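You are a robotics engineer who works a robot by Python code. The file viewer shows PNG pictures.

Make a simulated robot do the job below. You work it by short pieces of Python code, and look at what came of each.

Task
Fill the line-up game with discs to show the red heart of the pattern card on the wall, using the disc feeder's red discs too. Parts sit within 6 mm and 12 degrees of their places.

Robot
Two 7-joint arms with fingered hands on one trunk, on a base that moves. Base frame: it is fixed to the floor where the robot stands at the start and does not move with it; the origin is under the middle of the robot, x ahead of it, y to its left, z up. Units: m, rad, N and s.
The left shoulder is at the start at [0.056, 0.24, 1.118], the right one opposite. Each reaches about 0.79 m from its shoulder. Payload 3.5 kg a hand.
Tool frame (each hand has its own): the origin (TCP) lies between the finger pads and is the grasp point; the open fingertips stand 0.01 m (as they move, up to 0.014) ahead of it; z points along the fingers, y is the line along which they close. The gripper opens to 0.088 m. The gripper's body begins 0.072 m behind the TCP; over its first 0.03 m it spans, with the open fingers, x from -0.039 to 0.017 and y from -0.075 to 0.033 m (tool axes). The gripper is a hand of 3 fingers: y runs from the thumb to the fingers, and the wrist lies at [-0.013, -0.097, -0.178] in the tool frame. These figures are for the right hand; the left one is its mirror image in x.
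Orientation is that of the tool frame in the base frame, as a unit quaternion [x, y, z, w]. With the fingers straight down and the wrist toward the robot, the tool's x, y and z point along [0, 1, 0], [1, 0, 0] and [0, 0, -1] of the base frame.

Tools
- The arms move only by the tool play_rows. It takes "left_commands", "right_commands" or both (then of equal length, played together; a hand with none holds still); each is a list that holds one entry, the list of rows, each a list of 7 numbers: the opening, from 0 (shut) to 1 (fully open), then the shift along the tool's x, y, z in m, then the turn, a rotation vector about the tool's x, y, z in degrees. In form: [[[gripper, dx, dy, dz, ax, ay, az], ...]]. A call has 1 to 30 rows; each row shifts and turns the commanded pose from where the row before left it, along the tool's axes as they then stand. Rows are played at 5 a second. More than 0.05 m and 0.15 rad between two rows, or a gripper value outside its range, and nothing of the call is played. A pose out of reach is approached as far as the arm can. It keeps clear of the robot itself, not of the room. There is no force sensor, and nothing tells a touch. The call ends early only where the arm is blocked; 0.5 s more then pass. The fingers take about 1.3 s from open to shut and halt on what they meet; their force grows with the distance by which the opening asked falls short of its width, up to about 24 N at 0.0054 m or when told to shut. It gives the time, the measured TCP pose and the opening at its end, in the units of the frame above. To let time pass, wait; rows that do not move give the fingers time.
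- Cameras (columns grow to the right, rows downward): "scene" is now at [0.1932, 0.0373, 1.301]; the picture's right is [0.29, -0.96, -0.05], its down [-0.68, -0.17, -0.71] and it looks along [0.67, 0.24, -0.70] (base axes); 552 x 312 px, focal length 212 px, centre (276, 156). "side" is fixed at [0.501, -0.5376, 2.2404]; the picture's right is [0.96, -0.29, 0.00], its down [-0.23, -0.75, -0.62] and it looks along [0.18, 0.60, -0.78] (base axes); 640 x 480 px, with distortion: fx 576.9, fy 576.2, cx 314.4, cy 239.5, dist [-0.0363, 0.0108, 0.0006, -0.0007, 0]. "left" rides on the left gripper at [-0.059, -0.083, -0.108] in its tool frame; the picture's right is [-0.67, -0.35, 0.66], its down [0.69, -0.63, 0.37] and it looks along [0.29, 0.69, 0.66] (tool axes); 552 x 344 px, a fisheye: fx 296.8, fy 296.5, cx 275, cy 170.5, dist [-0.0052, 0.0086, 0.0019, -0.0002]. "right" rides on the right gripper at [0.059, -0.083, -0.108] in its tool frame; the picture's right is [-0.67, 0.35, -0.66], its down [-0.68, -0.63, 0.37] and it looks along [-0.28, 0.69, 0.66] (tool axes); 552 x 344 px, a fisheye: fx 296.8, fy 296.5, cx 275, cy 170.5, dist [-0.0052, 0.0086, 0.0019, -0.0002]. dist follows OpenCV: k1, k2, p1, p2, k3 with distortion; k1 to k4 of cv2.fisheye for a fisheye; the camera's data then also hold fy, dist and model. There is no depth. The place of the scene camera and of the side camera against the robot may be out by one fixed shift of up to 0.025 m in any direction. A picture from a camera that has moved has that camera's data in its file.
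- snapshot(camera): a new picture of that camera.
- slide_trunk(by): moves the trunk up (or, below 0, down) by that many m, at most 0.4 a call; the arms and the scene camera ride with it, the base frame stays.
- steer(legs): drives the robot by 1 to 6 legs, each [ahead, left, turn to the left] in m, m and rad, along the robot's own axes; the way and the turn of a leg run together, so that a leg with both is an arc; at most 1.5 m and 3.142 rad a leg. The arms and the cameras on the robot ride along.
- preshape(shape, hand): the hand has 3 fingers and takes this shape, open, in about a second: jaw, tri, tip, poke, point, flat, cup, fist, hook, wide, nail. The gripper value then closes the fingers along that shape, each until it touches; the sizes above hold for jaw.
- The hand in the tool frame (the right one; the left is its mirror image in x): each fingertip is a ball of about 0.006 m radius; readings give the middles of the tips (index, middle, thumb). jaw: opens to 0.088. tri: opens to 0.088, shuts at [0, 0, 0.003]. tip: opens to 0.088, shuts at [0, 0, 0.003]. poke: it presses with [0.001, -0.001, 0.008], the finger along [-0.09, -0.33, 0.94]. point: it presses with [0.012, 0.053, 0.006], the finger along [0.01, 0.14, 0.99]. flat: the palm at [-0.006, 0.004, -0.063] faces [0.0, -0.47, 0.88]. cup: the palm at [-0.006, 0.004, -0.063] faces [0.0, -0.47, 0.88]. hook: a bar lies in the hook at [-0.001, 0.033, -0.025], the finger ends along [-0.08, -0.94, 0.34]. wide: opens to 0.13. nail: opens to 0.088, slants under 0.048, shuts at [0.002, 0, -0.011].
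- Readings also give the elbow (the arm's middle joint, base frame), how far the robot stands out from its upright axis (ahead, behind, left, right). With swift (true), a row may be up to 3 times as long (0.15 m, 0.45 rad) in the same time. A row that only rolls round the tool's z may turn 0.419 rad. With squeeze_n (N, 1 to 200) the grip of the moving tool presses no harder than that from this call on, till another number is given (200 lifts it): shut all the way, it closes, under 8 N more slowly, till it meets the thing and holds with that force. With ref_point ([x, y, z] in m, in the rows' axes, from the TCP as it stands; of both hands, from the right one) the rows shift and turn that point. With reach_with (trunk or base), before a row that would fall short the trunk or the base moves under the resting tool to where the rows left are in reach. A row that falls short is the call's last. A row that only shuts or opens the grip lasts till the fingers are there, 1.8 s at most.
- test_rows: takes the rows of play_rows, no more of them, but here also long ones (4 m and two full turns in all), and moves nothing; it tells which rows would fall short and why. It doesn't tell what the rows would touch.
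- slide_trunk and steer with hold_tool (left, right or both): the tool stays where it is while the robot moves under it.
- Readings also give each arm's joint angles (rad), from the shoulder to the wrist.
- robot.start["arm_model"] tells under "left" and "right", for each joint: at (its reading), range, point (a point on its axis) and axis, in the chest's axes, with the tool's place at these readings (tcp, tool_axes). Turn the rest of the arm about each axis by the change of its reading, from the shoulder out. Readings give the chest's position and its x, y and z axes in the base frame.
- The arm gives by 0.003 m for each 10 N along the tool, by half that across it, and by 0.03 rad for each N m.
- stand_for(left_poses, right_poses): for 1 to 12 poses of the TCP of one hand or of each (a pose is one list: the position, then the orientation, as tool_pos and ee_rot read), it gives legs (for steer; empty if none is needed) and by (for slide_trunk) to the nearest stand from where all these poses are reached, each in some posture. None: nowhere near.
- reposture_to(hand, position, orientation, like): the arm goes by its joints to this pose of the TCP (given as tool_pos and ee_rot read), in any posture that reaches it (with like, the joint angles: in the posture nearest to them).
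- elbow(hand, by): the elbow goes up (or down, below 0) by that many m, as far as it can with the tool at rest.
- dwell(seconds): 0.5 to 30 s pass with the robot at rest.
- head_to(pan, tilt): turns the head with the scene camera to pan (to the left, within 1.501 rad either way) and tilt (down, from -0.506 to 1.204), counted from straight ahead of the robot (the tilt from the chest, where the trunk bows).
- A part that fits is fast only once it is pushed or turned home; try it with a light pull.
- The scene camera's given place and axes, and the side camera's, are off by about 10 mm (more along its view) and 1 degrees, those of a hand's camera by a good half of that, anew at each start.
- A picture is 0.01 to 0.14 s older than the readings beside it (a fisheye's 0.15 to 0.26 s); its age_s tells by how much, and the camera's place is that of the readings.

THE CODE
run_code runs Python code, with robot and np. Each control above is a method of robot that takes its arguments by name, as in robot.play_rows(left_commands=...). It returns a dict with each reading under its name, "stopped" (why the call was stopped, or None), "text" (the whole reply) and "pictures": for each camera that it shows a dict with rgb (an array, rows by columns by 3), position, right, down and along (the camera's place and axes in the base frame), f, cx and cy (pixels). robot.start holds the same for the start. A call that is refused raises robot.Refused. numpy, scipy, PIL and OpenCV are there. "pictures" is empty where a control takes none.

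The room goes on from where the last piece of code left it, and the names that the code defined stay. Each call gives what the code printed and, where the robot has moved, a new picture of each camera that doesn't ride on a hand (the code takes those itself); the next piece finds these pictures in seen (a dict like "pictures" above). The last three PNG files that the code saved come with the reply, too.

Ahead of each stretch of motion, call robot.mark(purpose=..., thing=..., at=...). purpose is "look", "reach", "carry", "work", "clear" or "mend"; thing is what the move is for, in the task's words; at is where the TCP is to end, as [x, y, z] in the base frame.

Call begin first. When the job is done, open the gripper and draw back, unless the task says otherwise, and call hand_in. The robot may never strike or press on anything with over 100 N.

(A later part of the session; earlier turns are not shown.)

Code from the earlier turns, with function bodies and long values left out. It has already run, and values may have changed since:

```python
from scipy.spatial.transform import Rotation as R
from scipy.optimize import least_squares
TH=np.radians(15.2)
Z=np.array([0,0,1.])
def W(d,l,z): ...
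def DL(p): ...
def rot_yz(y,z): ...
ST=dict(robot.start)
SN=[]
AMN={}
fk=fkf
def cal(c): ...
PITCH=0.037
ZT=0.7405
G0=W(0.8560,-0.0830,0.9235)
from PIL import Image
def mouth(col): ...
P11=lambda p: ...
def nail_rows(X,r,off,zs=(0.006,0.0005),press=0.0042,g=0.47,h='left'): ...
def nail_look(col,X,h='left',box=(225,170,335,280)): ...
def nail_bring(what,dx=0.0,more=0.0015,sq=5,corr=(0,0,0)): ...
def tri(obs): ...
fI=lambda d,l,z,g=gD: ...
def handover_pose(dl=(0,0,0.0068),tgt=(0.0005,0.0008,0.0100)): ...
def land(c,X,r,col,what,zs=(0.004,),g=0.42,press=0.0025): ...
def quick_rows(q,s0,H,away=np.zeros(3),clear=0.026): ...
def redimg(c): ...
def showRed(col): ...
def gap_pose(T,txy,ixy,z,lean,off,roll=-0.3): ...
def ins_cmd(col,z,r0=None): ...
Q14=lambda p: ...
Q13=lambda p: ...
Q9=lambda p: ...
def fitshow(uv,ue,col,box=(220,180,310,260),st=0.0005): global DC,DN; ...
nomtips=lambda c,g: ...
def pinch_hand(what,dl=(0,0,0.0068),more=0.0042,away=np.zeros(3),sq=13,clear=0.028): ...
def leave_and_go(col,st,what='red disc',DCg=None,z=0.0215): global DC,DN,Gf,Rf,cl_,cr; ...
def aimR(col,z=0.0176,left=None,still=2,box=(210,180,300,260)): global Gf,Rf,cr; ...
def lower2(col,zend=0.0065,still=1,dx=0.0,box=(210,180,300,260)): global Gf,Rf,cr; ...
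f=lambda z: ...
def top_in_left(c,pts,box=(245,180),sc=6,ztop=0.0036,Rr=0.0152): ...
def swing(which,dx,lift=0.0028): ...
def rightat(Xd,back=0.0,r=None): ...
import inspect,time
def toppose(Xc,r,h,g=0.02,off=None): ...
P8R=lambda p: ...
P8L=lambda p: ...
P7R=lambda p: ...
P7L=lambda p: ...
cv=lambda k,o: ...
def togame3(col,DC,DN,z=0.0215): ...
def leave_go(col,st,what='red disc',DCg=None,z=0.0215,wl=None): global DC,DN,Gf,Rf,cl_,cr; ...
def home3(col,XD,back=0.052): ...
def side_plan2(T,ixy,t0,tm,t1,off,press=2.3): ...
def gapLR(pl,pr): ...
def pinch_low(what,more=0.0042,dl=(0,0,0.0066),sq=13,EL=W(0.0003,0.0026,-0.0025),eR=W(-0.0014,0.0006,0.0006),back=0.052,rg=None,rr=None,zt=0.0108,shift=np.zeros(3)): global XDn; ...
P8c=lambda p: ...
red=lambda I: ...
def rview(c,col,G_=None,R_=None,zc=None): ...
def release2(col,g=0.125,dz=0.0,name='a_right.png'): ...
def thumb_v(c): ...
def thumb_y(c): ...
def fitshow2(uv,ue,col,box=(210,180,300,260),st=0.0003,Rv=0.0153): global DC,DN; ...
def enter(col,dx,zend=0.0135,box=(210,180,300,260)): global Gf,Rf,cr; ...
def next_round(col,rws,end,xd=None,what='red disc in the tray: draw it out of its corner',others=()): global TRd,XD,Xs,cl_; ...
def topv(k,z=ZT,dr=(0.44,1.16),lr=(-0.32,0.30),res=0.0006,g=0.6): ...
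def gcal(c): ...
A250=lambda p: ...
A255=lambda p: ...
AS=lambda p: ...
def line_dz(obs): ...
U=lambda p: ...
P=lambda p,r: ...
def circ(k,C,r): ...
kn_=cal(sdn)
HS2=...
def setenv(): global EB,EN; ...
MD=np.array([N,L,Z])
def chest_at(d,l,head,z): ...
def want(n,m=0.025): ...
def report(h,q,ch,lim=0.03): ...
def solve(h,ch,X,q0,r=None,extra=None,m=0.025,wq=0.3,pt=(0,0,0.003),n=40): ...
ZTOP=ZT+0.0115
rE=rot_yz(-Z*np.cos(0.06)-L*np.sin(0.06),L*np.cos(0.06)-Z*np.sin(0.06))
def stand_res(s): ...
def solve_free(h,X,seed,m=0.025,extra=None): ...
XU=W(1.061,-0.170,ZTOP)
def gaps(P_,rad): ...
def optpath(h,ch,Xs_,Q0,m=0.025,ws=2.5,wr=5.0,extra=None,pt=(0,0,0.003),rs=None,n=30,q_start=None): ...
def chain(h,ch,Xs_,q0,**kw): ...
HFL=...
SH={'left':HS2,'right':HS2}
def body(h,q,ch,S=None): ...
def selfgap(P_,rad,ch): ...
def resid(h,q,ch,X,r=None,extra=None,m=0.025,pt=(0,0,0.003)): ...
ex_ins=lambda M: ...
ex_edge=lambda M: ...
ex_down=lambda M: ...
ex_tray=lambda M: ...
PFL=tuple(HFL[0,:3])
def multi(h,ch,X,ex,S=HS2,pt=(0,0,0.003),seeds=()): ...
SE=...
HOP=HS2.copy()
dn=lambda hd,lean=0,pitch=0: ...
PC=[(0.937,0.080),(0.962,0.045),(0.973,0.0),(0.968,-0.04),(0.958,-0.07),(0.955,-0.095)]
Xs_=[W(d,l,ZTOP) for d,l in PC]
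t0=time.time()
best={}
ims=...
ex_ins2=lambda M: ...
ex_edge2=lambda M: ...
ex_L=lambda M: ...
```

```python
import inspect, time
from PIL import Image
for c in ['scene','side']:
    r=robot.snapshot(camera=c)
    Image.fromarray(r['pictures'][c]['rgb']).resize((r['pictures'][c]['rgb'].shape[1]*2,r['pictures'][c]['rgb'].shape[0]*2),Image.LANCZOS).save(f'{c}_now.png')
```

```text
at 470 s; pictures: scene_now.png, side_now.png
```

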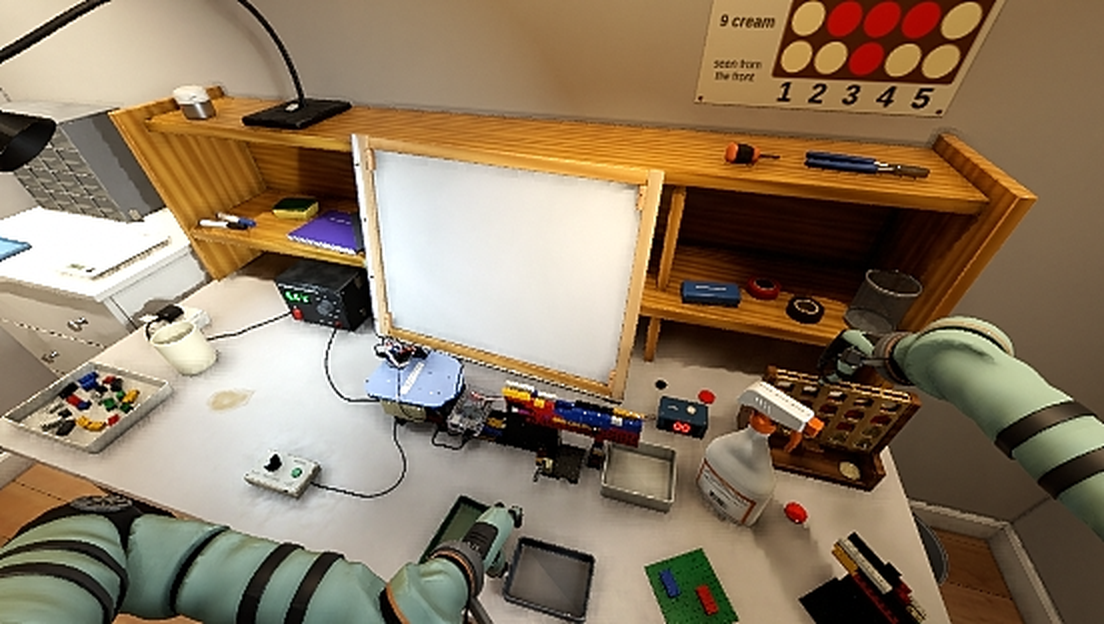

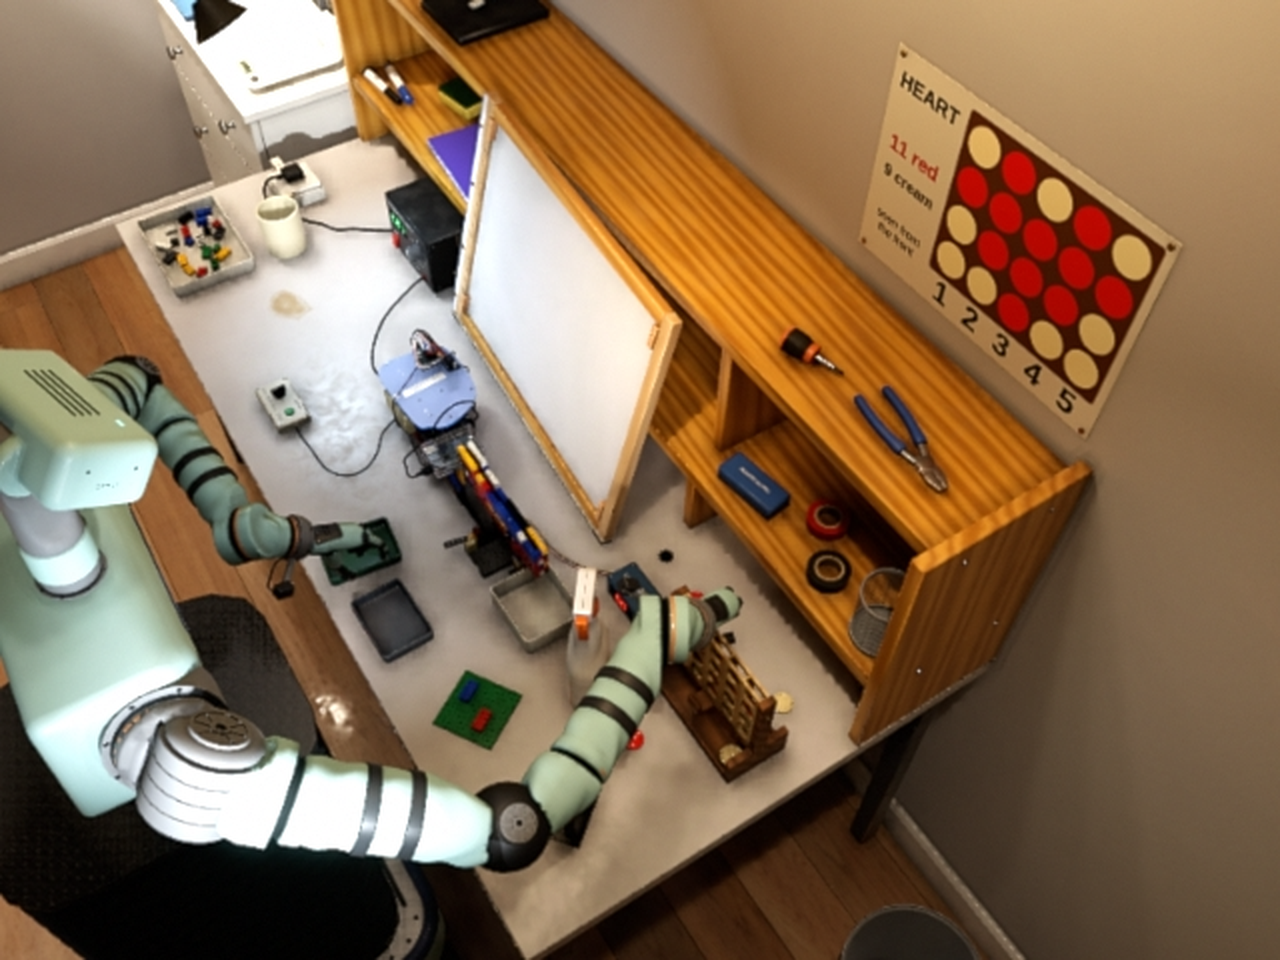

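```python
print(HS2.round(4).tolist()); print(HOP.round(4).tolist()); print(HFL.round(4).tolist(),PFL)
for k,v in ST.items():
    if k not in('arm_model',): print(k,v)
print(AMN['right']['rg'],AMN['left']['rg'])
print(DL(G0),PITCH,ZTOP,np.degrees(TH),DL(XU))
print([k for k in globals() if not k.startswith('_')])
```

```text
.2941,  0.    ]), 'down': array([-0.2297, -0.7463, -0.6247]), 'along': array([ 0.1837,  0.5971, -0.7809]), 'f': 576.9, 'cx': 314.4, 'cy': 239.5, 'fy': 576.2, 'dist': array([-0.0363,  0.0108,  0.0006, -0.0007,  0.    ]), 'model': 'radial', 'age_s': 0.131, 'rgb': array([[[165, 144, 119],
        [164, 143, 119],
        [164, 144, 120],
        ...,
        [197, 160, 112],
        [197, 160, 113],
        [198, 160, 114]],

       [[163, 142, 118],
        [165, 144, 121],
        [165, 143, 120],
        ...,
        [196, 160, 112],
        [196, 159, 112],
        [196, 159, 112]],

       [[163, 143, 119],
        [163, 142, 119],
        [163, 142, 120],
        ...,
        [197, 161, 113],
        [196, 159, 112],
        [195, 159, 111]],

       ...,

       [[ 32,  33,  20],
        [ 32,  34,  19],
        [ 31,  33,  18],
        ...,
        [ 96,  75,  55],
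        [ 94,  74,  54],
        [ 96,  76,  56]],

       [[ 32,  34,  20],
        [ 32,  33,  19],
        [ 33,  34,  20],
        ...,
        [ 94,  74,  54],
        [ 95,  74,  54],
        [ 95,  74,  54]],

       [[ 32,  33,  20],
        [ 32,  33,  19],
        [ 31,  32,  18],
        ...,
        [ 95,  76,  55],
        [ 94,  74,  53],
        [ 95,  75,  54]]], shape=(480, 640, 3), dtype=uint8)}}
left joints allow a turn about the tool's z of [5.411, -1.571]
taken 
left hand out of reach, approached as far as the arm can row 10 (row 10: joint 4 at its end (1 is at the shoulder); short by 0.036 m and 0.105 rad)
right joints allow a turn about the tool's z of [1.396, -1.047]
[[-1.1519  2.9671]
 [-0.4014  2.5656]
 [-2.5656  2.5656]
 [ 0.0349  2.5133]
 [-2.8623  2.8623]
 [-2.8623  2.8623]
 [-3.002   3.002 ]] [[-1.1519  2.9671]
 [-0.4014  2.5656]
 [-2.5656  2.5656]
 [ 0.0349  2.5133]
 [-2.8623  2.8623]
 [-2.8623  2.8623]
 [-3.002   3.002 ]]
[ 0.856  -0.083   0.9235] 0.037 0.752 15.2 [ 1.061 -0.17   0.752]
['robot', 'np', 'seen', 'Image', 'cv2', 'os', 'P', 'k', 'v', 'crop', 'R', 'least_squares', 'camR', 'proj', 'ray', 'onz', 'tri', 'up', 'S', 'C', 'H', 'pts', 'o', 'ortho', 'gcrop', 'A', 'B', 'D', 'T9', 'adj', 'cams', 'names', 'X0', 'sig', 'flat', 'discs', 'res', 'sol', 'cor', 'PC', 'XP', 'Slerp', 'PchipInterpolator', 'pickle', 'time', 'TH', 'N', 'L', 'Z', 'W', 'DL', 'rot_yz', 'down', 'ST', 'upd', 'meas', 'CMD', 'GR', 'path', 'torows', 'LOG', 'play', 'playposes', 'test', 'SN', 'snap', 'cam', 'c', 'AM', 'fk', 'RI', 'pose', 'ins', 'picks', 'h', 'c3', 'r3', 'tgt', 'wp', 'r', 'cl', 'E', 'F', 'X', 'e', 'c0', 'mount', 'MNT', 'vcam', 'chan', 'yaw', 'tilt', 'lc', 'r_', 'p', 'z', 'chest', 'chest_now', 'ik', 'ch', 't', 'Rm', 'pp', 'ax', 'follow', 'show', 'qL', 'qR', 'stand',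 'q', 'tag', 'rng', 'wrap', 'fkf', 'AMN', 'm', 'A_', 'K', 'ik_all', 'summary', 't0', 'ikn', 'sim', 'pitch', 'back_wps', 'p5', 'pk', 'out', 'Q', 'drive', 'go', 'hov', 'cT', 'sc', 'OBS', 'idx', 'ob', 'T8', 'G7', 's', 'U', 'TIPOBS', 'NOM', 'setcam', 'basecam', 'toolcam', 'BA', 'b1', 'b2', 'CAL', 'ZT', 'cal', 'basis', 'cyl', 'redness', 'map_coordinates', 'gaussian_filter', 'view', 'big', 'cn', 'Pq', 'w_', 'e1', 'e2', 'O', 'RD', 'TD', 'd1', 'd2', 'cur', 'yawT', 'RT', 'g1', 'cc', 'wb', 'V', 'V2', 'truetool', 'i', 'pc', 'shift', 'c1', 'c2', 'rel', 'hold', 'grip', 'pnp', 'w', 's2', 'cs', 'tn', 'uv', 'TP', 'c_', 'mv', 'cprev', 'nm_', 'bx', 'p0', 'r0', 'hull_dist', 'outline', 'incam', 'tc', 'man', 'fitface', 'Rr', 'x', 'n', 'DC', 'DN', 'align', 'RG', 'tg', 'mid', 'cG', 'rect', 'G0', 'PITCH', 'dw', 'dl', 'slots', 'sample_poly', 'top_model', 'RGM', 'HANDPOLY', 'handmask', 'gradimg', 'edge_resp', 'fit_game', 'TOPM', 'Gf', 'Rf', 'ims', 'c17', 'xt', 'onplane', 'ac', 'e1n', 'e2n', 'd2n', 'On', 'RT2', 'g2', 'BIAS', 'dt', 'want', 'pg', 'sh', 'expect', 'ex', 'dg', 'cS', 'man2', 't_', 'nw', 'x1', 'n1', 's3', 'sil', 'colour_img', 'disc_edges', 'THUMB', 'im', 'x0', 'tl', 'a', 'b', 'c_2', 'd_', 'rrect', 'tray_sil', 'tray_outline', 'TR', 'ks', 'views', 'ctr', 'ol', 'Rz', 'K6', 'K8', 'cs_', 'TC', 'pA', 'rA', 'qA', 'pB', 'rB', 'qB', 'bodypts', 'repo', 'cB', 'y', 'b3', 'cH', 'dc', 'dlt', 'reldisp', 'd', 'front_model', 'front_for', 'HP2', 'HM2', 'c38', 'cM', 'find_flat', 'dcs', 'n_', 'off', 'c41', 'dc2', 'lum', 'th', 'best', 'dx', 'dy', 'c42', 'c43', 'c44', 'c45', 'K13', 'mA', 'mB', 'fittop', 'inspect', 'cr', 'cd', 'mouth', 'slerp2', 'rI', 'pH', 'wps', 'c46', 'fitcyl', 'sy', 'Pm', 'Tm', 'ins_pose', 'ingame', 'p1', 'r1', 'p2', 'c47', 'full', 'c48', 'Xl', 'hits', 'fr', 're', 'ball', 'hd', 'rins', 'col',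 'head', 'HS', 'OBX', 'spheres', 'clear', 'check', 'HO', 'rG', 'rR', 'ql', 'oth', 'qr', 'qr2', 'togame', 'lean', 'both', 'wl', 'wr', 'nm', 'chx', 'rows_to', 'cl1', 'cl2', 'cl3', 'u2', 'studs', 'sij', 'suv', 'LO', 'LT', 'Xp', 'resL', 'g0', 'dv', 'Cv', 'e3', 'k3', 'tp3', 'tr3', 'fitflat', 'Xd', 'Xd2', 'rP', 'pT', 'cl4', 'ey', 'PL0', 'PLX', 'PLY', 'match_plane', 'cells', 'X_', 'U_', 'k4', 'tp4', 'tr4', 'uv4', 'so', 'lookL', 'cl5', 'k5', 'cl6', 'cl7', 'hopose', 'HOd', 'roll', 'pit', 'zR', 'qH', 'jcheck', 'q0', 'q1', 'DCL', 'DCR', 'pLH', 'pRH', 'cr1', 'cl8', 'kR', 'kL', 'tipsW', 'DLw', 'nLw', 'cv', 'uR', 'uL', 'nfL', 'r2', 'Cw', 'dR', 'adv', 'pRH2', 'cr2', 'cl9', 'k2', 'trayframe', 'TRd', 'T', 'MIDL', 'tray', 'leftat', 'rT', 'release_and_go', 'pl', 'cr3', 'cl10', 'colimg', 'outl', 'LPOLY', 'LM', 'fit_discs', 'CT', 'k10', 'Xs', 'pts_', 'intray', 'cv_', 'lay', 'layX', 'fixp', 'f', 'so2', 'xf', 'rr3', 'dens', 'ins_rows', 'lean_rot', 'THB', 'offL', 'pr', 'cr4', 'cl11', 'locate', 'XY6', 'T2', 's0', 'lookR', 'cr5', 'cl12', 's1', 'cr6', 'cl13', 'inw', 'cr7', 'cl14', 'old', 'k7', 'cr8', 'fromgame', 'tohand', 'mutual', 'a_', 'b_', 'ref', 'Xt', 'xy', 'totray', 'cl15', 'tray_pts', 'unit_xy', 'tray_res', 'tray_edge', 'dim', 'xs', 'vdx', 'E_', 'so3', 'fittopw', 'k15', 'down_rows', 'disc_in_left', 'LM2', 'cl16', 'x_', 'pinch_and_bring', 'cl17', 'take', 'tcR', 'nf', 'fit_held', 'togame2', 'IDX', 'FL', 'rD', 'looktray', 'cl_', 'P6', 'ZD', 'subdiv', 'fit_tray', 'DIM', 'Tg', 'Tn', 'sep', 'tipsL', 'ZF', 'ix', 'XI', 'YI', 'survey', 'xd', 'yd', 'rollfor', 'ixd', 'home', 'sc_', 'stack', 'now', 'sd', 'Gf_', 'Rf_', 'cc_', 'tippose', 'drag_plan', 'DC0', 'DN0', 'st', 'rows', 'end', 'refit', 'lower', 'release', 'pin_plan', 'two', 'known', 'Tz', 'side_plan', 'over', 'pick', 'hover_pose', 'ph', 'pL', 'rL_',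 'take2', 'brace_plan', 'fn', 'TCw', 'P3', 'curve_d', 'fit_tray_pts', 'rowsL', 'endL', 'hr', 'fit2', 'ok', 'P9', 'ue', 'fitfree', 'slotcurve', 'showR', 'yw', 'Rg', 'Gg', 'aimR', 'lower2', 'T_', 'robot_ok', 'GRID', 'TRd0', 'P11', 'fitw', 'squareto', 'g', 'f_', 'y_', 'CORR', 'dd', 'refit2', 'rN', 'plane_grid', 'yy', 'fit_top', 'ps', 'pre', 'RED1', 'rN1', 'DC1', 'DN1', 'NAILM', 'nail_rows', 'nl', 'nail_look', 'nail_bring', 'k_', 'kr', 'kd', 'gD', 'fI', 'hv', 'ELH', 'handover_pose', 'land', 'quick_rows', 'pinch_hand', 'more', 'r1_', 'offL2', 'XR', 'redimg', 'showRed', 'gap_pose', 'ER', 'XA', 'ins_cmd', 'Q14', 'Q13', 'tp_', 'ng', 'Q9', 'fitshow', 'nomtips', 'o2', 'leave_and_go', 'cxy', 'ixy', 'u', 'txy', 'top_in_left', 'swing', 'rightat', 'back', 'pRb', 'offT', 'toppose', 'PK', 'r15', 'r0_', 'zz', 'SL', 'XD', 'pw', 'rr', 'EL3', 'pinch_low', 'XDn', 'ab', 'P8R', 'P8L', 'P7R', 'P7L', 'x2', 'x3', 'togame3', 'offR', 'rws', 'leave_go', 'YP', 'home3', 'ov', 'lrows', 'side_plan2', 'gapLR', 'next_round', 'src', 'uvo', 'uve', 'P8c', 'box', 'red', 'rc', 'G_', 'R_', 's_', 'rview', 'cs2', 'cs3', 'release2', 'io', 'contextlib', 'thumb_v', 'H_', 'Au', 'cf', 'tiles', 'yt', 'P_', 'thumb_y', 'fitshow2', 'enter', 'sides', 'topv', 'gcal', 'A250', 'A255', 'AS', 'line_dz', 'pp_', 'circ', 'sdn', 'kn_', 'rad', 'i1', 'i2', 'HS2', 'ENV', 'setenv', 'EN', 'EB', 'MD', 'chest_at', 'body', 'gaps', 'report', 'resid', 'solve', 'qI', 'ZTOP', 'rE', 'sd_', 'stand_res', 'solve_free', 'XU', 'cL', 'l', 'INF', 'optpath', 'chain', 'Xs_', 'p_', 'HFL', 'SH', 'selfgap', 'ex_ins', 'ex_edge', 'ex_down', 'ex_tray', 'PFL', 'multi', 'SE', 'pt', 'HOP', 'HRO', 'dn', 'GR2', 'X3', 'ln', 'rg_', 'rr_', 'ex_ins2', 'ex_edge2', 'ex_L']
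at 470 s; pictures: none, as the robot has not moved
```

```python
print('HS2',(HS2*1000).round(0).tolist()); print('HOP',(HOP*1000).round(0).tolist()); print('HFL',(HFL*1000).round(0).tolist(),PFL)
for k,v in ST.items():
    s=str(v)
    if len(s)<260: print(k,s)
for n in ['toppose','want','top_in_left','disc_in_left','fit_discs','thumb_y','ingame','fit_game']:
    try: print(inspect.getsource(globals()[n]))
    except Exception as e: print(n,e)
print({h:[np.round(q,2).tolist() for q in SE[h]] for h in SE} if isinstance(SE,dict) else SE)
print(MD@rE.as_matrix())
```

```text
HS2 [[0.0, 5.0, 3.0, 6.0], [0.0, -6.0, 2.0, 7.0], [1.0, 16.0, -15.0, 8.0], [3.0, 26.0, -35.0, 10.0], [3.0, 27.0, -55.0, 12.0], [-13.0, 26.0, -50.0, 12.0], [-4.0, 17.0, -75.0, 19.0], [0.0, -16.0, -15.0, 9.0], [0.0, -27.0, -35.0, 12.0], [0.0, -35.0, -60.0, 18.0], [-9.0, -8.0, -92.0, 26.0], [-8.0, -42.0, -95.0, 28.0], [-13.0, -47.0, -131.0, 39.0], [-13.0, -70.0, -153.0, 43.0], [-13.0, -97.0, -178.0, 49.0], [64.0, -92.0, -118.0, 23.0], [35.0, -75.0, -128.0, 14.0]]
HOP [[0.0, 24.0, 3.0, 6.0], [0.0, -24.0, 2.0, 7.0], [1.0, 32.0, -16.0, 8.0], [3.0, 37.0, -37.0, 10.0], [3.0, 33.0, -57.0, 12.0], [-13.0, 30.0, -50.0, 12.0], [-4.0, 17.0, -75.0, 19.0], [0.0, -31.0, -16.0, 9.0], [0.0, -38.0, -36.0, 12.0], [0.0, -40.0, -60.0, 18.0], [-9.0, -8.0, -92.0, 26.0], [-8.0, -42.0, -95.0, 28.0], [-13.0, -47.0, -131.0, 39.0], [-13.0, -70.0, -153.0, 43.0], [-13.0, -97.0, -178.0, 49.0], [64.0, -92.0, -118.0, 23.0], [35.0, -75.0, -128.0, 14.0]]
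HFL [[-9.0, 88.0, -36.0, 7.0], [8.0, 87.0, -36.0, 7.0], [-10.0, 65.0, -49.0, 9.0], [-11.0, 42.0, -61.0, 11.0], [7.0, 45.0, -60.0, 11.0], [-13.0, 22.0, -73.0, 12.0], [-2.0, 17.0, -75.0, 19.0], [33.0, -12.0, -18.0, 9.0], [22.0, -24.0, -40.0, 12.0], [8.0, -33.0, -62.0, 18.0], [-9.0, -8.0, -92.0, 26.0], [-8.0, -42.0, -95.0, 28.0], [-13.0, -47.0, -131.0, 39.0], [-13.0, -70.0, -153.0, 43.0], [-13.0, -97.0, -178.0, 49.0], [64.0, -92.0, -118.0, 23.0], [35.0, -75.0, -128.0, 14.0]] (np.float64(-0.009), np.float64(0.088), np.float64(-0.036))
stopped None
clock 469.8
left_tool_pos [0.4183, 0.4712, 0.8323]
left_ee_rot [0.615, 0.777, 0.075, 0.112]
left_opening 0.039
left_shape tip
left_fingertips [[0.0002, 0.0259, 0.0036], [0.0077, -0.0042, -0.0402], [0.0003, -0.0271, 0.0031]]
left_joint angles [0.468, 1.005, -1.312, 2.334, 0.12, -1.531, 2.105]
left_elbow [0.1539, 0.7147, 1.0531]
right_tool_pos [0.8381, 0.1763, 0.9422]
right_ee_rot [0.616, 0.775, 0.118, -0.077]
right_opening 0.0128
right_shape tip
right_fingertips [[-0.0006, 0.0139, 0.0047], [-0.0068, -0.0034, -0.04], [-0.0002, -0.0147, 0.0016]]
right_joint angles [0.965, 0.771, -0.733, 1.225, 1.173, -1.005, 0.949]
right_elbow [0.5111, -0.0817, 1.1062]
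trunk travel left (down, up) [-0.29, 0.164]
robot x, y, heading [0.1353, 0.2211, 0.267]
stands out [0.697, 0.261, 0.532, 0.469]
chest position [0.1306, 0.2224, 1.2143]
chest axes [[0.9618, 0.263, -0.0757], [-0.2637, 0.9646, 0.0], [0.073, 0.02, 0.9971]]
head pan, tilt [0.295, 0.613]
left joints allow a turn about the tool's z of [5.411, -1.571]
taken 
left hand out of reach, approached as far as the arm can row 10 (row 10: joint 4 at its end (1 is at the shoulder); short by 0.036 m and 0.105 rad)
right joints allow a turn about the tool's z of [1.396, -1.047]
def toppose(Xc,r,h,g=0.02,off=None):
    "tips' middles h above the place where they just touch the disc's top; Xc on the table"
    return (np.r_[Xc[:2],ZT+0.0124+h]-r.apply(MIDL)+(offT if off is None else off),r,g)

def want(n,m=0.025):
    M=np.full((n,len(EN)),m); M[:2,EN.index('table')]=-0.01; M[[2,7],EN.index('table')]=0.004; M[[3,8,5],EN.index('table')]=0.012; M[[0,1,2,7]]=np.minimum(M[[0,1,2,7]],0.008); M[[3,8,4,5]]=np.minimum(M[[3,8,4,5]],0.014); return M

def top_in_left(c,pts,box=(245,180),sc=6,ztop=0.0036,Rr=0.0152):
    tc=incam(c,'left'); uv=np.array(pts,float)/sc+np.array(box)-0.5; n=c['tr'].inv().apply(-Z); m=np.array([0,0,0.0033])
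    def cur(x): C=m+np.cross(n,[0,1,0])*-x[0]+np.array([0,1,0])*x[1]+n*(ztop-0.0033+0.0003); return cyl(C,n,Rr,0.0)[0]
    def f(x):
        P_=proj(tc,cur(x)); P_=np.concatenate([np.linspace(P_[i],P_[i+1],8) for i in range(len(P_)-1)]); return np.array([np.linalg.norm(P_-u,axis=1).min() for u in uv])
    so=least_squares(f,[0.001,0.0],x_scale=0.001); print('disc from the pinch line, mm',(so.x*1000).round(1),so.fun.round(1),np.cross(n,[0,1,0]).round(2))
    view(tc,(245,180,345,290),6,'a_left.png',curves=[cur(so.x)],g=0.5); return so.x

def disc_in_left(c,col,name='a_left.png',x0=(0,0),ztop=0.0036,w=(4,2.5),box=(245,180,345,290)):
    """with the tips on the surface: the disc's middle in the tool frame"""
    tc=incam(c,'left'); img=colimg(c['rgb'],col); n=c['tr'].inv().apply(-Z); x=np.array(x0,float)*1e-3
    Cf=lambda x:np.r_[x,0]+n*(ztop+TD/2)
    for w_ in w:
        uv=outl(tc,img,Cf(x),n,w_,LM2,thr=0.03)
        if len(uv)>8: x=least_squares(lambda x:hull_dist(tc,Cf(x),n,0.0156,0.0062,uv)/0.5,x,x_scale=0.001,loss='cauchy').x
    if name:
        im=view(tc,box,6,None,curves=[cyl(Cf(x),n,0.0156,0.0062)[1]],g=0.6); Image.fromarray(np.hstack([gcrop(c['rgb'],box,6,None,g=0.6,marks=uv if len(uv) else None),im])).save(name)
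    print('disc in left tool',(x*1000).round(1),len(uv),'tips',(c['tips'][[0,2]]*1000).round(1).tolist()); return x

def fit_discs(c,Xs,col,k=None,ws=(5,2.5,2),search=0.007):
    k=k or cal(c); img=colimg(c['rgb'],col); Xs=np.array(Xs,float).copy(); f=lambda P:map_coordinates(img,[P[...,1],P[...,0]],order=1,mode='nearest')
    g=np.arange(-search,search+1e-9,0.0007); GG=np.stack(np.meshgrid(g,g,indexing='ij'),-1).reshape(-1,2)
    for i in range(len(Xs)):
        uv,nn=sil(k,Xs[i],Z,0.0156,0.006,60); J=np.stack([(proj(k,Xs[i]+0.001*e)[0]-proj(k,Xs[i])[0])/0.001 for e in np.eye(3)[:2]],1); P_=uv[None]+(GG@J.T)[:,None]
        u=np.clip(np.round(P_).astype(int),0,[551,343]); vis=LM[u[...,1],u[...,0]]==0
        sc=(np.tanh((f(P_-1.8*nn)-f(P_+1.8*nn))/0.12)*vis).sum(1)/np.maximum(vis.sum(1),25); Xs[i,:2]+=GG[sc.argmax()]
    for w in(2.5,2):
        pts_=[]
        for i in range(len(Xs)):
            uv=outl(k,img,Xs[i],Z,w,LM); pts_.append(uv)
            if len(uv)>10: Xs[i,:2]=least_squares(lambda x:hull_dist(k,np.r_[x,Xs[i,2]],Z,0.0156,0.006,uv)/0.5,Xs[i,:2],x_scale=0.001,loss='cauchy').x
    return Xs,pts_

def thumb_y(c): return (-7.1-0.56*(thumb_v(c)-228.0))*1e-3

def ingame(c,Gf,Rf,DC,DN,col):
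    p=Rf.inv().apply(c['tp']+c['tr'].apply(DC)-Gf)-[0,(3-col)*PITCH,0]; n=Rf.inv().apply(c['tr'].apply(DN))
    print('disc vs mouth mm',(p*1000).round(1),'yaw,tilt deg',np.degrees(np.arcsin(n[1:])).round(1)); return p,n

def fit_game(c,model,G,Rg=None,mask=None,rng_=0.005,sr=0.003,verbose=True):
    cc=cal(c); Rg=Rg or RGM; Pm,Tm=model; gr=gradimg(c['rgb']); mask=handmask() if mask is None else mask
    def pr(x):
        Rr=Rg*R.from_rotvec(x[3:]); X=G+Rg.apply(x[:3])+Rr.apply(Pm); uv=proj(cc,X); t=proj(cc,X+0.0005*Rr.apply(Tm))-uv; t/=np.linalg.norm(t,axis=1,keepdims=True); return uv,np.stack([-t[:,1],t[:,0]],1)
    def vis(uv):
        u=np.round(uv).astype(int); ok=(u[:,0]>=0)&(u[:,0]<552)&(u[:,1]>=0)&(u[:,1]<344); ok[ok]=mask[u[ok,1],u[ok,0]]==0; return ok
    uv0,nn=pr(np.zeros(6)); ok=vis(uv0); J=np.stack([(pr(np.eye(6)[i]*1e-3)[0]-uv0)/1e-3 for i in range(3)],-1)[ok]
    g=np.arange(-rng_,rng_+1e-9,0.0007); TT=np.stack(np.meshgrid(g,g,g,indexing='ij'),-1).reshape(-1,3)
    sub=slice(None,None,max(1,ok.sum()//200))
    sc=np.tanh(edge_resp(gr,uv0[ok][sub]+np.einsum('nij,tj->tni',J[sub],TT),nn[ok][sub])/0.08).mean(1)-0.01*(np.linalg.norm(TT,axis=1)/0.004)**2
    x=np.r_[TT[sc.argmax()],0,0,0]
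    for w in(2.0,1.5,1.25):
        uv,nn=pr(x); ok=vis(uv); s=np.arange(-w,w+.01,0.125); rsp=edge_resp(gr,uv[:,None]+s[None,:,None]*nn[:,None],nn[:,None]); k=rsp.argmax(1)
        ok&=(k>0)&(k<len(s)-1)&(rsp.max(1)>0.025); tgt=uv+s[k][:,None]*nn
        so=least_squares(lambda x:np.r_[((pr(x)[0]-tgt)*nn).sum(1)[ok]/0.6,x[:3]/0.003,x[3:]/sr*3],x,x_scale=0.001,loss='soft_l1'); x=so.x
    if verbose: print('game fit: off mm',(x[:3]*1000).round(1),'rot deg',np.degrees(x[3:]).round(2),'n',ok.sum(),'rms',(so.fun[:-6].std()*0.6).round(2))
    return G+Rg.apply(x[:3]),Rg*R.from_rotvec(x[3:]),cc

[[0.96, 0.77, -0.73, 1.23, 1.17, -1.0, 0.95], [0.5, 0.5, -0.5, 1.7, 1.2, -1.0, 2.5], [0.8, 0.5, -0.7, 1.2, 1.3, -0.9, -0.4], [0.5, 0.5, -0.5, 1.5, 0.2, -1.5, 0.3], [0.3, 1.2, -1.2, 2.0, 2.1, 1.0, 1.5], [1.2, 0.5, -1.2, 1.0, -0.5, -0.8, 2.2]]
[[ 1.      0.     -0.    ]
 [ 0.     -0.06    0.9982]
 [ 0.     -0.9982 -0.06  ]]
at 470 s; pictures: none, as the robot has not moved
```

```python
HPT=np.array([[12,53,0,6],[12,53,0,6],[12,50,-20,8],[10,42,-40,10],[6,28,-60,12],[-12,22,-45,13],[-4,17,-75,19],[0,-5,-20,10],[0,-27,-35,12],[0,-35,-60,18]],float)/1000
HPT=np.vstack([HPT,HS2[10:]]); PPT=(0.012,0.053,0.0)
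def freehand(S,pt,X,h='right',n=60,seed=0):
    S=S.copy(); pt=np.array(pt,float)
    if h=='left': S[:,0]*=-1; pt[0]*=-1
    Xd=DL(X); Wn=want(len(S),0.03); out=[]
    def f(v):
        M=R.from_rotvec(v).as_matrix(); P_=Xd+(S[:,:3]-pt)@M.T; return np.maximum(0,Wn-gaps(P_,S[:,3])).max(1)/0.004
    for r_ in R.random(n,random_state=seed):
        so=least_squares(f,r_.as_rotvec(),max_nfev=40); out.append((so.cost,so.x))
    out.sort(key=lambda a:a[0]); keep=[]
    for c_,v in out:
        if all((R.from_rotvec(v).inv()*R.from_rotvec(u)).magnitude()>0.5 for _,u in keep): keep.append((c_,v))
    for c_,v in keep[:3]:
        M=R.from_rotvec(v).as_matrix(); P_=Xd+(S[:,:3]-pt)@M.T; G=gaps(P_,S[:,3]); G[[0,1,2,7],EN.index('table')]=1
        print(round(c_,1),'x',M[:,0].round(2),'y',M[:,1].round(2),'z',M[:,2].round(2),'wrist',P_[14].round(3),{EN[j]:(int(G[:,j].min()*1000),int(G[:,j].argmin())) for j in range(len(EN)) if G[:,j].min()<0.028})
    return keep
t0=time.time()
for nm,S_,pt in(('shut',HS2,(0,0,0.003)),('flat',HFL,PFL),('point',HPT,PPT)):
    for h in('right','left'):
        print(nm,h); freehand(S_,pt,XU,h)
print(time.time()-t0)
```

```text
shut right
8.1 x [0.77 0.1  0.63] y [-0.24 -0.87  0.43] z [ 0.59 -0.49 -0.65] wrist [0.968 0.001 0.819] {'table': (12, 8), 'footL': (20, 14), 'board': (20, 14)}
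9.5 x [ 0.75 -0.35  0.56] y [-0.64 -0.58  0.5 ] z [ 0.15 -0.74 -0.66] wrist [1.087 0.024 0.815] {'table': (10, 8), 'board': (20, 14)}
9.5 x [ 0.47 -0.69  0.56] y [-0.85 -0.17  0.5 ] z [-0.25 -0.71 -0.66] wrist [ 1.183 -0.017  0.815] {'table': (10, 8), 'board': (20, 14), 'wallB': (27, 14)}
shut left
8.1 x [ 0.06  0.62 -0.79] y [0.98 0.09 0.15] z [ 0.16 -0.78 -0.6 ] wrist [ 0.937 -0.029  0.836] {'table': (18, 8), 'grid': (18, 14), 'footL': (18, 14), 'board': (20, 13)}
9.5 x [ 0.76 -0.33 -0.56] y [-0.   -0.86  0.5 ] z [-0.65 -0.38 -0.66] wrist [ 1.188 -0.021  0.815] {'table': (10, 8), 'board': (20, 14), 'wallB': (23, 14)}
9.5 x [ 0.82  0.09 -0.56] y [ 0.43 -0.75  0.5 ] z [-0.37 -0.65 -0.66] wrist [1.098 0.022 0.815] {'table': (10, 8), 'board': (20, 14)}
flat right
5.7 x [-0.79  0.59 -0.18] y [-0.24 -0.57 -0.79] z [-0.57 -0.58  0.59] wrist [1.189 0.015 0.816] {'table': (17, 4), 'board': (20, 14), 'wallB': (22, 14)}
11.5 x [-0.49  0.59 -0.64] y [-0.05 -0.75 -0.66] z [-0.87 -0.3   0.4 ] wrist [1.195 0.009 0.82 ] {'table': (8, 4), 'board': (16, 14), 'wallB': (16, 14)}
28.8 x [0.78 0.23 0.58] y [ 0.22 -0.97  0.09] z [ 0.58  0.06 -0.81] wrist [ 0.934 -0.     0.849] {'table': (10, 8), 'grid': (15, 14), 'footL': (19, 14), 'board': (15, 14)}
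flat left
4.4 x [-0.89 -0.43  0.18] y [ 0.13 -0.6  -0.79] z [ 0.45 -0.68  0.58] wrist [0.97  0.035 0.817] {'table': (17, 4), 'footL': (21, 14), 'board': (21, 14)}
5.7 x [-0.92  0.35  0.18] y [-0.35 -0.5  -0.79] z [-0.19 -0.79  0.59] wrist [1.149 0.036 0.816] {'table': (17, 4), 'board': (20, 14)}
8.0 x [-0.15  0.39 -0.91] y [ 0.93 -0.26 -0.27] z [-0.34 -0.88 -0.33] wrist [0.938 0.005 0.844] {'table': (19, 3), 'grid': (19, 14), 'footL': (15, 14), 'board': (15, 14)}
point right
27.2 x [0.77 0.06 0.63] y [-0.08 -0.98  0.19] z [ 0.63 -0.2  -0.75] wrist [0.942 0.011 0.841] {'table': (2, 8), 'grid': (23, 14), 'footL': (15, 14), 'board': (15, 14)}
28.3 x [-0.63 -0.18 -0.75] y [ 0.77 -0.04 -0.64] z [ 0.09 -0.98  0.16] wrist [0.946 0.015 0.837] {'table': (3, 3), 'grid': (14, 15), 'footL': (14, 14), 'board': (14, 14)}
30.0 x [-0.53 -0.8   0.3 ] y [-0.05 -0.32 -0.95] z [ 0.85 -0.51  0.13] wrist [ 0.93  -0.011  0.863] {'table': (6, 3), 'grid': (12, 14), 'board': (12, 14)}
point left
12.3 x [ 0.1   0.64 -0.76] y [ 0.99 -0.15  0.01] z [-0.11 -0.75 -0.65] wrist [0.934 0.002 0.848] {'table': (9, 5), 'grid': (16, 14), 'footL': (17, 14), 'board': (16, 14)}
12.8 x [-0.38 -0.54  0.75] y [-0.27 -0.71 -0.65] z [ 0.89 -0.45  0.12] wrist [0.935 0.003 0.847] {'table': (5, 3), 'grid': (16, 14), 'footL': (17, 14), 'board': (16, 14)}
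40.2 x [-0.69  0.05  0.72] y [-0.71 -0.27 -0.65] z [ 0.16 -0.96  0.22] wrist [1.122 0.043 0.829] {'table': (1, 3), 'board': (7, 14)}
3.090627670288086
at 470 s; pictures: none, as the robot has not moved
```

```python
def stand_res2(s,zmin=1.0):
    d,l,hd,z=s; p=np.array([d,l]); dt=np.linalg.norm(np.maximum(0,[0.455-d,-0.243-l]))
    return np.array([max(0,0.24-dt),max(0,0.35-np.linalg.norm(p-[0.51,-0.195])),max(0,0.44-np.linalg.norm(p-[1.02,-0.47])),max(0,-0.56-l),max(0,zmin-z),max(0,z-1.25)])/0.002
def sfree(h,X,S,pt,q0,s0,ex=None,ws=0.3):
    SH[h]=S; q0=np.array(q0,float); s0=np.array(s0,float)
    f=lambda x:np.r_[resid(h,x[:7],chest_at(x[7],x[8],x[9]*100,x[10]),X,None,ex,0.025,pt),stand_res2(x[7:]),0.1*(x[:7]-q0),ws*(x[7:]-s0)]
    so=least_squares(f,np.r_[q0,s0],x_scale=[1]*7+[.3]*4,max_nfev=50); x=so.x; s=report(h,x[:7],chest_at(x[7],x[8],x[9]*100,x[10]),0.022); SH[h]=HS2; return so.cost,x,s
t0=time.time(); rg_=np.random.default_rng(1); RES={}
for nm,S_,pt in(('shut',HS2,(0,0,0.003)),('flat',HFL,PFL),('point',HPT,PPT)):
    o=[]
    for i in range(14):
        q0=np.array(SE[i%6])+rg_.normal(0,[.1,.1,.2,.1,.8,.2,1.0]); s0=[(0.33,-0.3,0.18,1.05),(0.45,-0.54,0.5,1.03),(0.25,0,-0.1,1.05)][i%3]
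        o.append(sfree('right',XU,S_,pt,q0,s0))
    o.sort(key=lambda a:a[0]); RES[nm]=o
    for c_,x,s in o[:3]: print(nm,round(c_,1),x[7:].round(2),s)
    print(time.time()-t0)
```

```text
shut 35.5 [ 0.49 -0.55  0.41  1.01] q [ 1.17  0.34 -0.76  1.41  0.47 -1.69  0.2 ] z [ 0.84 -0.21 -0.5 ] y [ 0.07  0.95 -0.29] {'table': (10, 3), 'grid': (2, 14), 'board': (15, 12), 'panel': (7, 11)}
shut 40.7 [ 0.21 -0.02  0.17  1.  ] q [ 1.2   1.11 -0.95  1.12  1.61 -0.49 -1.55] z [ 0.89 -0.14 -0.44] y [-0.02  0.94 -0.34] {'table': (7, 3), 'grid': (9, 14), 'panel': (2, 11)}
shut 45.0 [ 0.19 -0.04  0.37  1.03] q [ 1.29  1.54 -1.74  1.23 -1.92 -0.18  2.36] z [ 0.9  -0.11 -0.43] y [-0.04  0.94 -0.33] {'table': (7, 3), 'grid': (12, 14), 'panel': (0, 11)}
1.7348136901855469
flat 16.5 [ 0.16 -0.15  0.27  1.07] q [ 1.01  0.75 -0.51  0.76  1.61 -0.6   1.17] z [ 0.08  0.91 -0.42] y [ 0.9  -0.25 -0.37] {'grid': (17, 14), 'panel': (6, 10)}
flat 16.6 [ 0.49 -0.54  0.68  1.14] q [ 0.64  0.88 -0.93  1.68  2.62  1.4  -0.27] z [ 0.1   0.92 -0.38] y [ 0.89 -0.25 -0.38] {'grid': (18, 14), 'panel': (6, 10)}
flat 91.5 [0.22 0.06 0.01 1.  ] q [ 1.09  0.63 -0.34  0.96  0.66 -0.5  -1.22] z [ 0.81 -0.52 -0.28] y [ 0.47  0.85 -0.22] {'table': (2, 4), 'grid': (17, 13), 'footR': (16, 12), 'panel': (-10, 6)}
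3.7641263008117676
point 49.8 [ 0.21 -0.02  0.02  1.02] q [ 1.33  0.65 -0.9   0.81  1.64 -0.43  2.75] z [0.81 0.56 0.17] y [ 0.19  0.02 -0.98] {'table': (6, 3), 'grid': (13, 13), 'footR': (15, 12), 'panel': (4, 6)}
point 95.1 [0.21 0.12 0.22 1.07] q [ 1.24  1.15 -2.21  0.71 -1.09 -1.01  2.32] z [ 0.97 -0.22 -0.05] y [ 0.21  0.96 -0.17] {'table': (8, 3), 'footR': (9, 12), 'panel': (-15, 8)}
point 95.2 [ 0.23 -0.4   0.33  1.  ] q [ 0.93  0.31 -0.06  1.21 -0.32 -0.61 -0.71] z [ 0.97 -0.23 -0.06] y [ 0.22  0.96 -0.16] {'table': (8, 3), 'footR': (9, 12), 'panel': (-15, 8)}
5.141152381896973
at 470 s; pictures: none, as the robot has not moved
```

```python
t0=time.time(); RESL={}
print(np.linalg.norm(np.diff(fk('right',np.array(SE[0]))[2],axis=0),axis=1))
for nm,S_,pt in(('shut',HS2,(0,0,0.003)),('flat',HFL,(0.009,0.088,-0.036)),('point',HPT,(-0.012,0.053,0))):
    o=[]
    for i in range(60):
        q0=np.array([rg_.uniform(0.5,1.6),rg_.uniform(0,1.3),rg_.uniform(-1.8,0),1.0,rg_.uniform(-2.5,2.5),rg_.choice([-1,1])*rg_.uniform(0.5,1.5),rg_.uniform(-2.6,2.6)]); s0=[(0.23,0.1,-0.3,1.05),(0.33,-0.4,0.0,1.05),(0.23,0.3,-0.4,1.05)][i%3]
        o.append(sfree('left',XU,S_,pt,q0,s0))
    o.sort(key=lambda a:a[0]); RESL[nm]=o
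    for c_,x,s in o[:3]: print(nm,round(c_,1),x[7:].round(2),s)
    print(time.time()-t0)
```

```text
[0.0674 0.0903 0.2128 0.096  0.1944 0.0549]
shut 8.0 [ 0.22  0.14 -0.58  1.  ] q [ 1.2   1.31 -1.51  0.85 -1.84 -0.45 -1.4 ] z [-0.04 -0.83 -0.55] y [ 0.92 -0.25  0.3 ] {'table': (12, 8), 'grid': (18, 19), 'board': (16, 17), 'ramp': (20, 22), 'bot2': (20, 22)}
shut 8.3 [ 0.22  0.16 -0.63  1.  ] q [ 1.08  1.4  -1.42  0.91  1.2   0.57  0.59] z [ 0.25 -0.66 -0.71] y [ 0.5  -0.54  0.68] {'table': (8, 8), 'grid': (17, 19), 'footL': (19, 17), 'board': (18, 17)}
shut 12.9 [ 0.22  0.16 -0.56  1.  ] q [ 1.27  1.18 -1.57  0.66  0.84  0.66  0.88] z [ 0.2  -0.68 -0.71] y [ 0.44 -0.58  0.68] {'table': (8, 8), 'grid': (18, 19), 'board': (15, 17), 'ramp': (13, 22), 'bot2': (13, 22)}
7.593291282653809
flat 0.7 [ 0.22  0.07 -0.5   1.03] q [ 1.07  1.24 -1.38  0.84 -1.84 -0.85  1.04] z [ 0.43 -0.68  0.59] y [ 0.13 -0.6  -0.79] {'table': (17, 4)}
flat 0.8 [ 0.21  0.11 -0.44  1.01] q [ 1.46  1.04 -1.89  0.75  1.2   0.85 -2.46] z [ 0.53 -0.63  0.57] y [ 0.06 -0.64 -0.77] {'table': (15, 4)}
flat 0.9 [ 0.21  0.15 -0.66  1.06] q [ 0.72  1.27 -1.02  0.74  0.9   0.78 -2.4 ] z [ 0.57 -0.61  0.55] y [ 0.04 -0.65 -0.76] {'table': (14, 4)}
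15.017432451248169
point 9.9 [ 0.22  0.2  -0.63  1.  ] q [ 1.21  1.45 -1.54  1.07  0.94  0.24  2.02] z [-0.21 -0.81 -0.54] y [ 0.97 -0.23 -0.02] {'table': (4, 5), 'grid': (21, 17), 'footL': (16, 14), 'board': (13, 14)}
point 9.9 [ 0.22  0.2  -0.63  1.  ] q [ 1.2   1.45 -1.54  1.07  0.94  0.24  2.02] z [-0.21 -0.81 -0.54] y [ 0.97 -0.23 -0.02] {'table': (4, 5), 'grid': (21, 17), 'footL': (16, 14), 'board': (13, 14)}
point 10.7 [ 0.21  0.15 -0.6   1.  ] q [ 1.11  1.49 -1.41  1.13 -2.26 -0.27 -0.8 ] z [-0.23 -0.84 -0.5 ] y [ 0.97 -0.21 -0.08] {'table': (3, 5), 'grid': (21, 17), 'footL': (17, 14), 'board': (13, 14)}
22.571818590164185
at 470 s; pictures: none, as the robot has not moved
```

```python
S2=(0.30,-0.33,18,1.10); ch2=chest_at(*S2); t0=time.time()
SEL=[np.array([1.0,0.3,-0.8,1.0,a,b,c_]) for a in(-1.5,0,1.5) for b in(-1,1) for c_ in(-1.5,1.5)]
for d,l in((0.94,-0.235),(0.945,-0.19),(0.945,-0.131),(0.96,-0.131),(0.955,-0.085),(0.74,-0.235),(0.731,-0.063)):
    for h in('left','right'):
        c_,q,s=multi(h,ch2,W(d,l,ZTOP),ex_down,seeds=SEL if h=='left' else SE); print(d,l,h,round(c_,1),s)
print(time.time()-t0)
```

```text
0.94 -0.235 left 0.0 q [ 1.45  0.1  -1.61  0.98  0.37 -1.12  1.76] z [ 0.46  0.27 -0.85] y [ 0.89 -0.15  0.43] {'table': (20, 8)}
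0.94 -0.235 right 0.0 q [ 0.91  0.56 -0.61  1.28  1.35 -0.92 -0.37] z [ 0.23  0.15 -0.96] y [0.22 0.95 0.2 ] {}
0.945 -0.19 left 0.5 q [ 1.34 -0.16 -1.3   0.54  0.19 -1.34  1.57] z [ 0.33  0.59 -0.74] y [0.91 0.   0.41] {'table': (16, 8), 'footR': (13, 7)}
0.945 -0.19 right 0.0 q [ 0.82  0.42 -0.5   1.19  1.33 -0.57 -0.33] z [ 0.17  0.47 -0.86] y [0.51 0.71 0.49] {'table': (19, 8)}
0.945 -0.131 left 278.2 q [ 1.71  0.19 -2.38  1.14  0.39 -1.18 -2.87] z [ 0.68 -0.16 -0.72] y [0.69 0.47 0.55] {'table': (12, 8), 'grid': (-31, 11), 'footR': (14, 15), 'lip': (21, 12), 'tab': (0, 12), 'tower': (14, 18)}
0.945 -0.131 right 4.4 q [ 1.31  0.34 -1.    0.72  1.82 -0.82 -0.82] z [ 0.23  0.12 -0.97] y [-0.03  0.99  0.12] {'grid': (20, 13), 'footR': (15, 9), 'board': (20, 12)}
0.96 -0.131 left 305.5 q [ 1.69  0.22 -2.43  1.05  2.68  0.98 -0.15] z [ 0.64 -0.29 -0.71] y [0.77 0.32 0.56] {'table': (12, 8), 'grid': (-33, 11), 'footR': (5, 15), 'lip': (20, 13), 'tab': (-6, 12), 'bot0': (20, 20)}
0.96 -0.131 right 1.6 q [ 1.34  0.4  -1.2   0.76 -1.45  0.59  1.77] z [ 0.37  0.18 -0.91] y [-0.11  0.98  0.15] {'grid': (21, 12), 'footR': (19, 9)}
0.955 -0.085 left 378.1 q [ 1.17  0.46 -1.27  1.13 -0.22 -0.67  1.68] z [ 0.6   0.13 -0.79] y [ 0.8  -0.18  0.57] {'table': (15, 8), 'grid': (-34, 12), 'footR': (3, 15), 'lip': (3, 15), 'tab': (0, 11), 'tower': (-7, 19), 'bot0': (-6, 19), 'bot1': (17, 18)}
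0.955 -0.085 right 8.4 q [ 1.23  0.17 -0.66  0.55  1.33 -0.71  1.13] z [-0.27  0.77 -0.58] y [ 0.93  0.06 -0.35] {'table': (11, 5), 'grid': (15, 14), 'footR': (17, 11), 'panel': (14, 12)}
0.74 -0.235 left 0.0 q [ 1.07  0.49 -1.03  1.6   1.82 -1.38 -1.39] z [ 0.49 -0.2  -0.85] y [-0.68 -0.7  -0.23] {}
0.74 -0.235 right 0.0 q [ 0.6   0.68 -0.73  1.99  1.08 -1.37  2.28] z [-0.35  0.72 -0.6 ] y [ 0.82 -0.08 -0.57] {'table': (18, 3)}
0.731 -0.063 left 0.0 q [ 1.09  0.52 -0.98  1.59  1.74 -2.21 -0.54] z [ 0.29  0.61 -0.74] y [-0.46 -0.59 -0.67] {'table': (12, 3)}
0.731 -0.063 right 0.0 q [ 0.86  0.24 -0.76  1.4   1.39 -0.88 -0.38] z [-0.04  0.39 -0.92] y [-0.07  0.92  0.39] {}
6.838060617446899
at 470 s; pictures: none, as the robot has not moved
```

```python
KP=[(0.937,0.08),(0.972,0.03),(0.977,-0.04),(0.98,-0.11),(1.064,-0.17),(1.015,-0.18),(0.97,-0.185)]
XK=[W(d,l,ZTOP) for d,l in KP]
def joint_plan(h,XK,S,pt,q0,s0,ex=None,zmin=1.0,ws=0.8):
    SH[h]=S; n=len(XK); s0=np.array(s0,float); Q0=np.array(q0,float)
    def f(x):
        s=x[-4:]; ch=chest_at(s[0],s[1],s[2]*100,s[3]); Q=x[:-4].reshape(n,7)
        return np.concatenate([resid(h,Q[i],ch,XK[i],None,ex,0.025,pt) for i in range(n)]+[ws*np.diff(Q,axis=0).ravel(),stand_res2(s,zmin),0.3*(s-s0)])
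    so=least_squares(f,np.r_[Q0.ravel(),s0],x_scale=[1]*(7*n)+[.3]*4,max_nfev=40); s=so.x[-4:]; ch=chest_at(s[0],s[1],s[2]*100,s[3]); Q=so.x[:-4].reshape(n,7)
    print('cost',round(so.cost,1),'stand',s.round(3))
    for X,q in zip(XK,Q): print(DL(X)[:2],report(h,q,ch,0.022))
    SH[h]=HS2; return Q,s
t0=time.time(); JP={}
for nm,S_,pt,i in(('shut',HS2,(0,0,0.003),0),('shut',HS2,(0,0,0.003),1),('flat',HFL,(0.009,0.088,-0.036),0)):
    x=RESL[nm][i][1]; ch=chest_at(x[7],x[8],x[9]*100,x[10]); SH['left']=S_
    Qa=chain('left',ch,XK[4::-1],x[:7],pt=pt)[::-1]; Qb=chain('left',ch,XK[5:],x[:7],pt=pt)
    print(nm,i); JP[nm,i]=joint_plan('left',XK,S_,pt,Qa+Qb,x[7:])
print(time.time()-t0)
```

```text
shut 0
cost 26.0 stand [ 0.217  0.138 -0.582  1.   ]
[0.937 0.08 ] q [-0.08  2.33 -0.68  1.89  0.15 -0.13 -2.75] z [-0.06 -0.53 -0.85] y [ 0.92  0.3  -0.26] {'counter': (17, 9)}
[0.972 0.03 ] q [ 0.49  2.02 -1.03  1.81  0.04 -0.29 -2.75] z [ 0.03 -0.73 -0.68] y [ 0.95  0.24 -0.21] {'table': (20, 5)}
[ 0.977 -0.04 ] q [ 1.77  1.81 -2.32  1.59 -1.38 -0.29 -1.44] z [-0.14 -0.83 -0.54] y [ 0.97 -0.01 -0.23] {'table': (11, 5)}
[ 0.98 -0.11] q [ 1.29  1.61 -1.79  1.31 -1.81 -0.58 -1.15] z [-0.29 -0.82 -0.5 ] y [ 0.94 -0.35  0.03] {'table': (15, 5)}
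[ 1.064 -0.17 ] q [ 1.18  1.33 -1.5   0.87 -1.75 -0.47 -1.66] z [ 0.03 -0.79 -0.61] y [ 0.85 -0.31  0.43] {'table': (11, 8), 'grid': (17, 19), 'footL': (21, 17), 'board': (16, 17), 'ramp': (20, 22), 'bot2': (21, 22)}
[ 1.015 -0.18 ] q [ 1.19  1.36 -1.52  0.95 -1.98 -0.63 -1.47] z [-0.14 -0.77 -0.62] y [ 0.74 -0.5   0.45] {'table': (11, 8), 'grid': (19, 18), 'footL': (19, 17), 'board': (19, 17)}
[ 0.97  -0.185] q [ 1.17  1.36 -1.48  0.96 -2.27 -0.76 -0.96] z [-0.4  -0.74 -0.54] y [ 0.76 -0.6   0.25] {'table': (13, 8), 'grid': (18, 18), 'footL': (19, 17), 'board': (18, 17), 'ramp': (21, 22)}
shut 1
cost 20.7 stand [ 0.217  0.162 -0.632  0.999]
[0.937 0.08 ] q [ 0.21  2.23 -0.92  1.75  2.53 -0.28  1.09] z [-0.26 -0.46 -0.85] y [ 0.89  0.22 -0.39] {}
[0.972 0.03 ] q [ 0.57  2.07 -1.22  1.81  2.61  0.31  0.69] z [ 0.02 -0.74 -0.67] y [ 0.96  0.2  -0.19] {'table': (20, 5)}
[ 0.977 -0.04 ] q [ 1.34  1.9  -1.9   1.61  1.68  0.27  1.52] z [-0.14 -0.83 -0.54] y [ 0.97 -0.01 -0.23] {'table': (11, 5)}
[ 0.98 -0.11] q [ 1.06  1.67 -1.58  1.3   1.04  0.59  1.68] z [-0.29 -0.81 -0.5 ] y [ 0.93 -0.36  0.05] {'table': (16, 5)}
[ 1.064 -0.17 ] q [ 1.08  1.39 -1.41  0.88  1.2   0.5   1.  ] z [ 0.09 -0.75 -0.66] y [ 0.75 -0.38  0.54] {'table': (10, 8), 'grid': (17, 19), 'footL': (20, 17), 'board': (17, 17), 'ramp': (21, 22)}
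[ 1.015 -0.18 ] q [ 1.06  1.43 -1.4   0.95  0.84  0.59  1.54] z [-0.19 -0.8  -0.57] y [ 0.83 -0.44  0.34] {'table': (12, 8), 'grid': (19, 18), 'footL': (19, 17), 'board': (19, 17)}
[ 0.97  -0.185] q [ 1.06  1.43 -1.38  0.98  0.52  0.73  1.81] z [-0.4  -0.75 -0.53] y [ 0.78 -0.58  0.23] {'table': (14, 8), 'grid': (18, 18), 'footL': (19, 17), 'board': (19, 17)}
flat 0
cost 5.5 stand [ 0.215  0.071 -0.505  1.031]
[0.937 0.08 ] q [ 0.86  2.08 -1.37  1.91 -0.81 -0.16 -0.25] z [ 0.74 -0.68 -0.03] y [-0.06 -0.01 -1.  ] {'ramp': (21, 14), 'canvas': (21, 14)}
[0.972 0.03 ] q [ 1.42  1.95 -1.92  1.79 -0.73 -0.38  0.17] z [ 0.91 -0.41  0.09] y [-0.09 -0.4  -0.91] {'board': (20, 9), 'ramp': (20, 17), 'canvas': (21, 15)}
[ 0.977 -0.04 ] q [ 1.34  1.76 -1.91  1.58 -1.35 -0.64  0.99] z [ 0.81 -0.54  0.21] y [-0.17 -0.58 -0.8 ] {'table': (20, 4)}
[ 0.98 -0.11] q [ 1.17  1.44 -1.77  1.08 -1.7  -1.29  1.19] z [ 0.2  -0.79  0.58] y [-0.05 -0.6  -0.8 ] {'table': (18, 4)}
[ 1.064 -0.17 ] q [ 1.08  1.24 -1.38  0.87 -1.81 -0.82  0.97] z [ 0.42 -0.69  0.59] y [ 0.16 -0.58 -0.8 ] {'table': (18, 4)}
[ 1.015 -0.18 ] q [ 1.1   1.26 -1.45  0.87 -1.94 -1.04  1.17] z [ 0.24 -0.77  0.6 ] y [ 0.03 -0.61 -0.79] {'table': (18, 4)}
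[ 0.97  -0.185] q [ 1.1   1.25 -1.44  0.87 -2.06 -1.22  1.33] z [ 0.08 -0.8   0.6 ] y [-0.09 -0.6  -0.79] {'table': (18, 4)}
2.9029018878936768
at 470 s; pictures: none, as the robot has not moved
```

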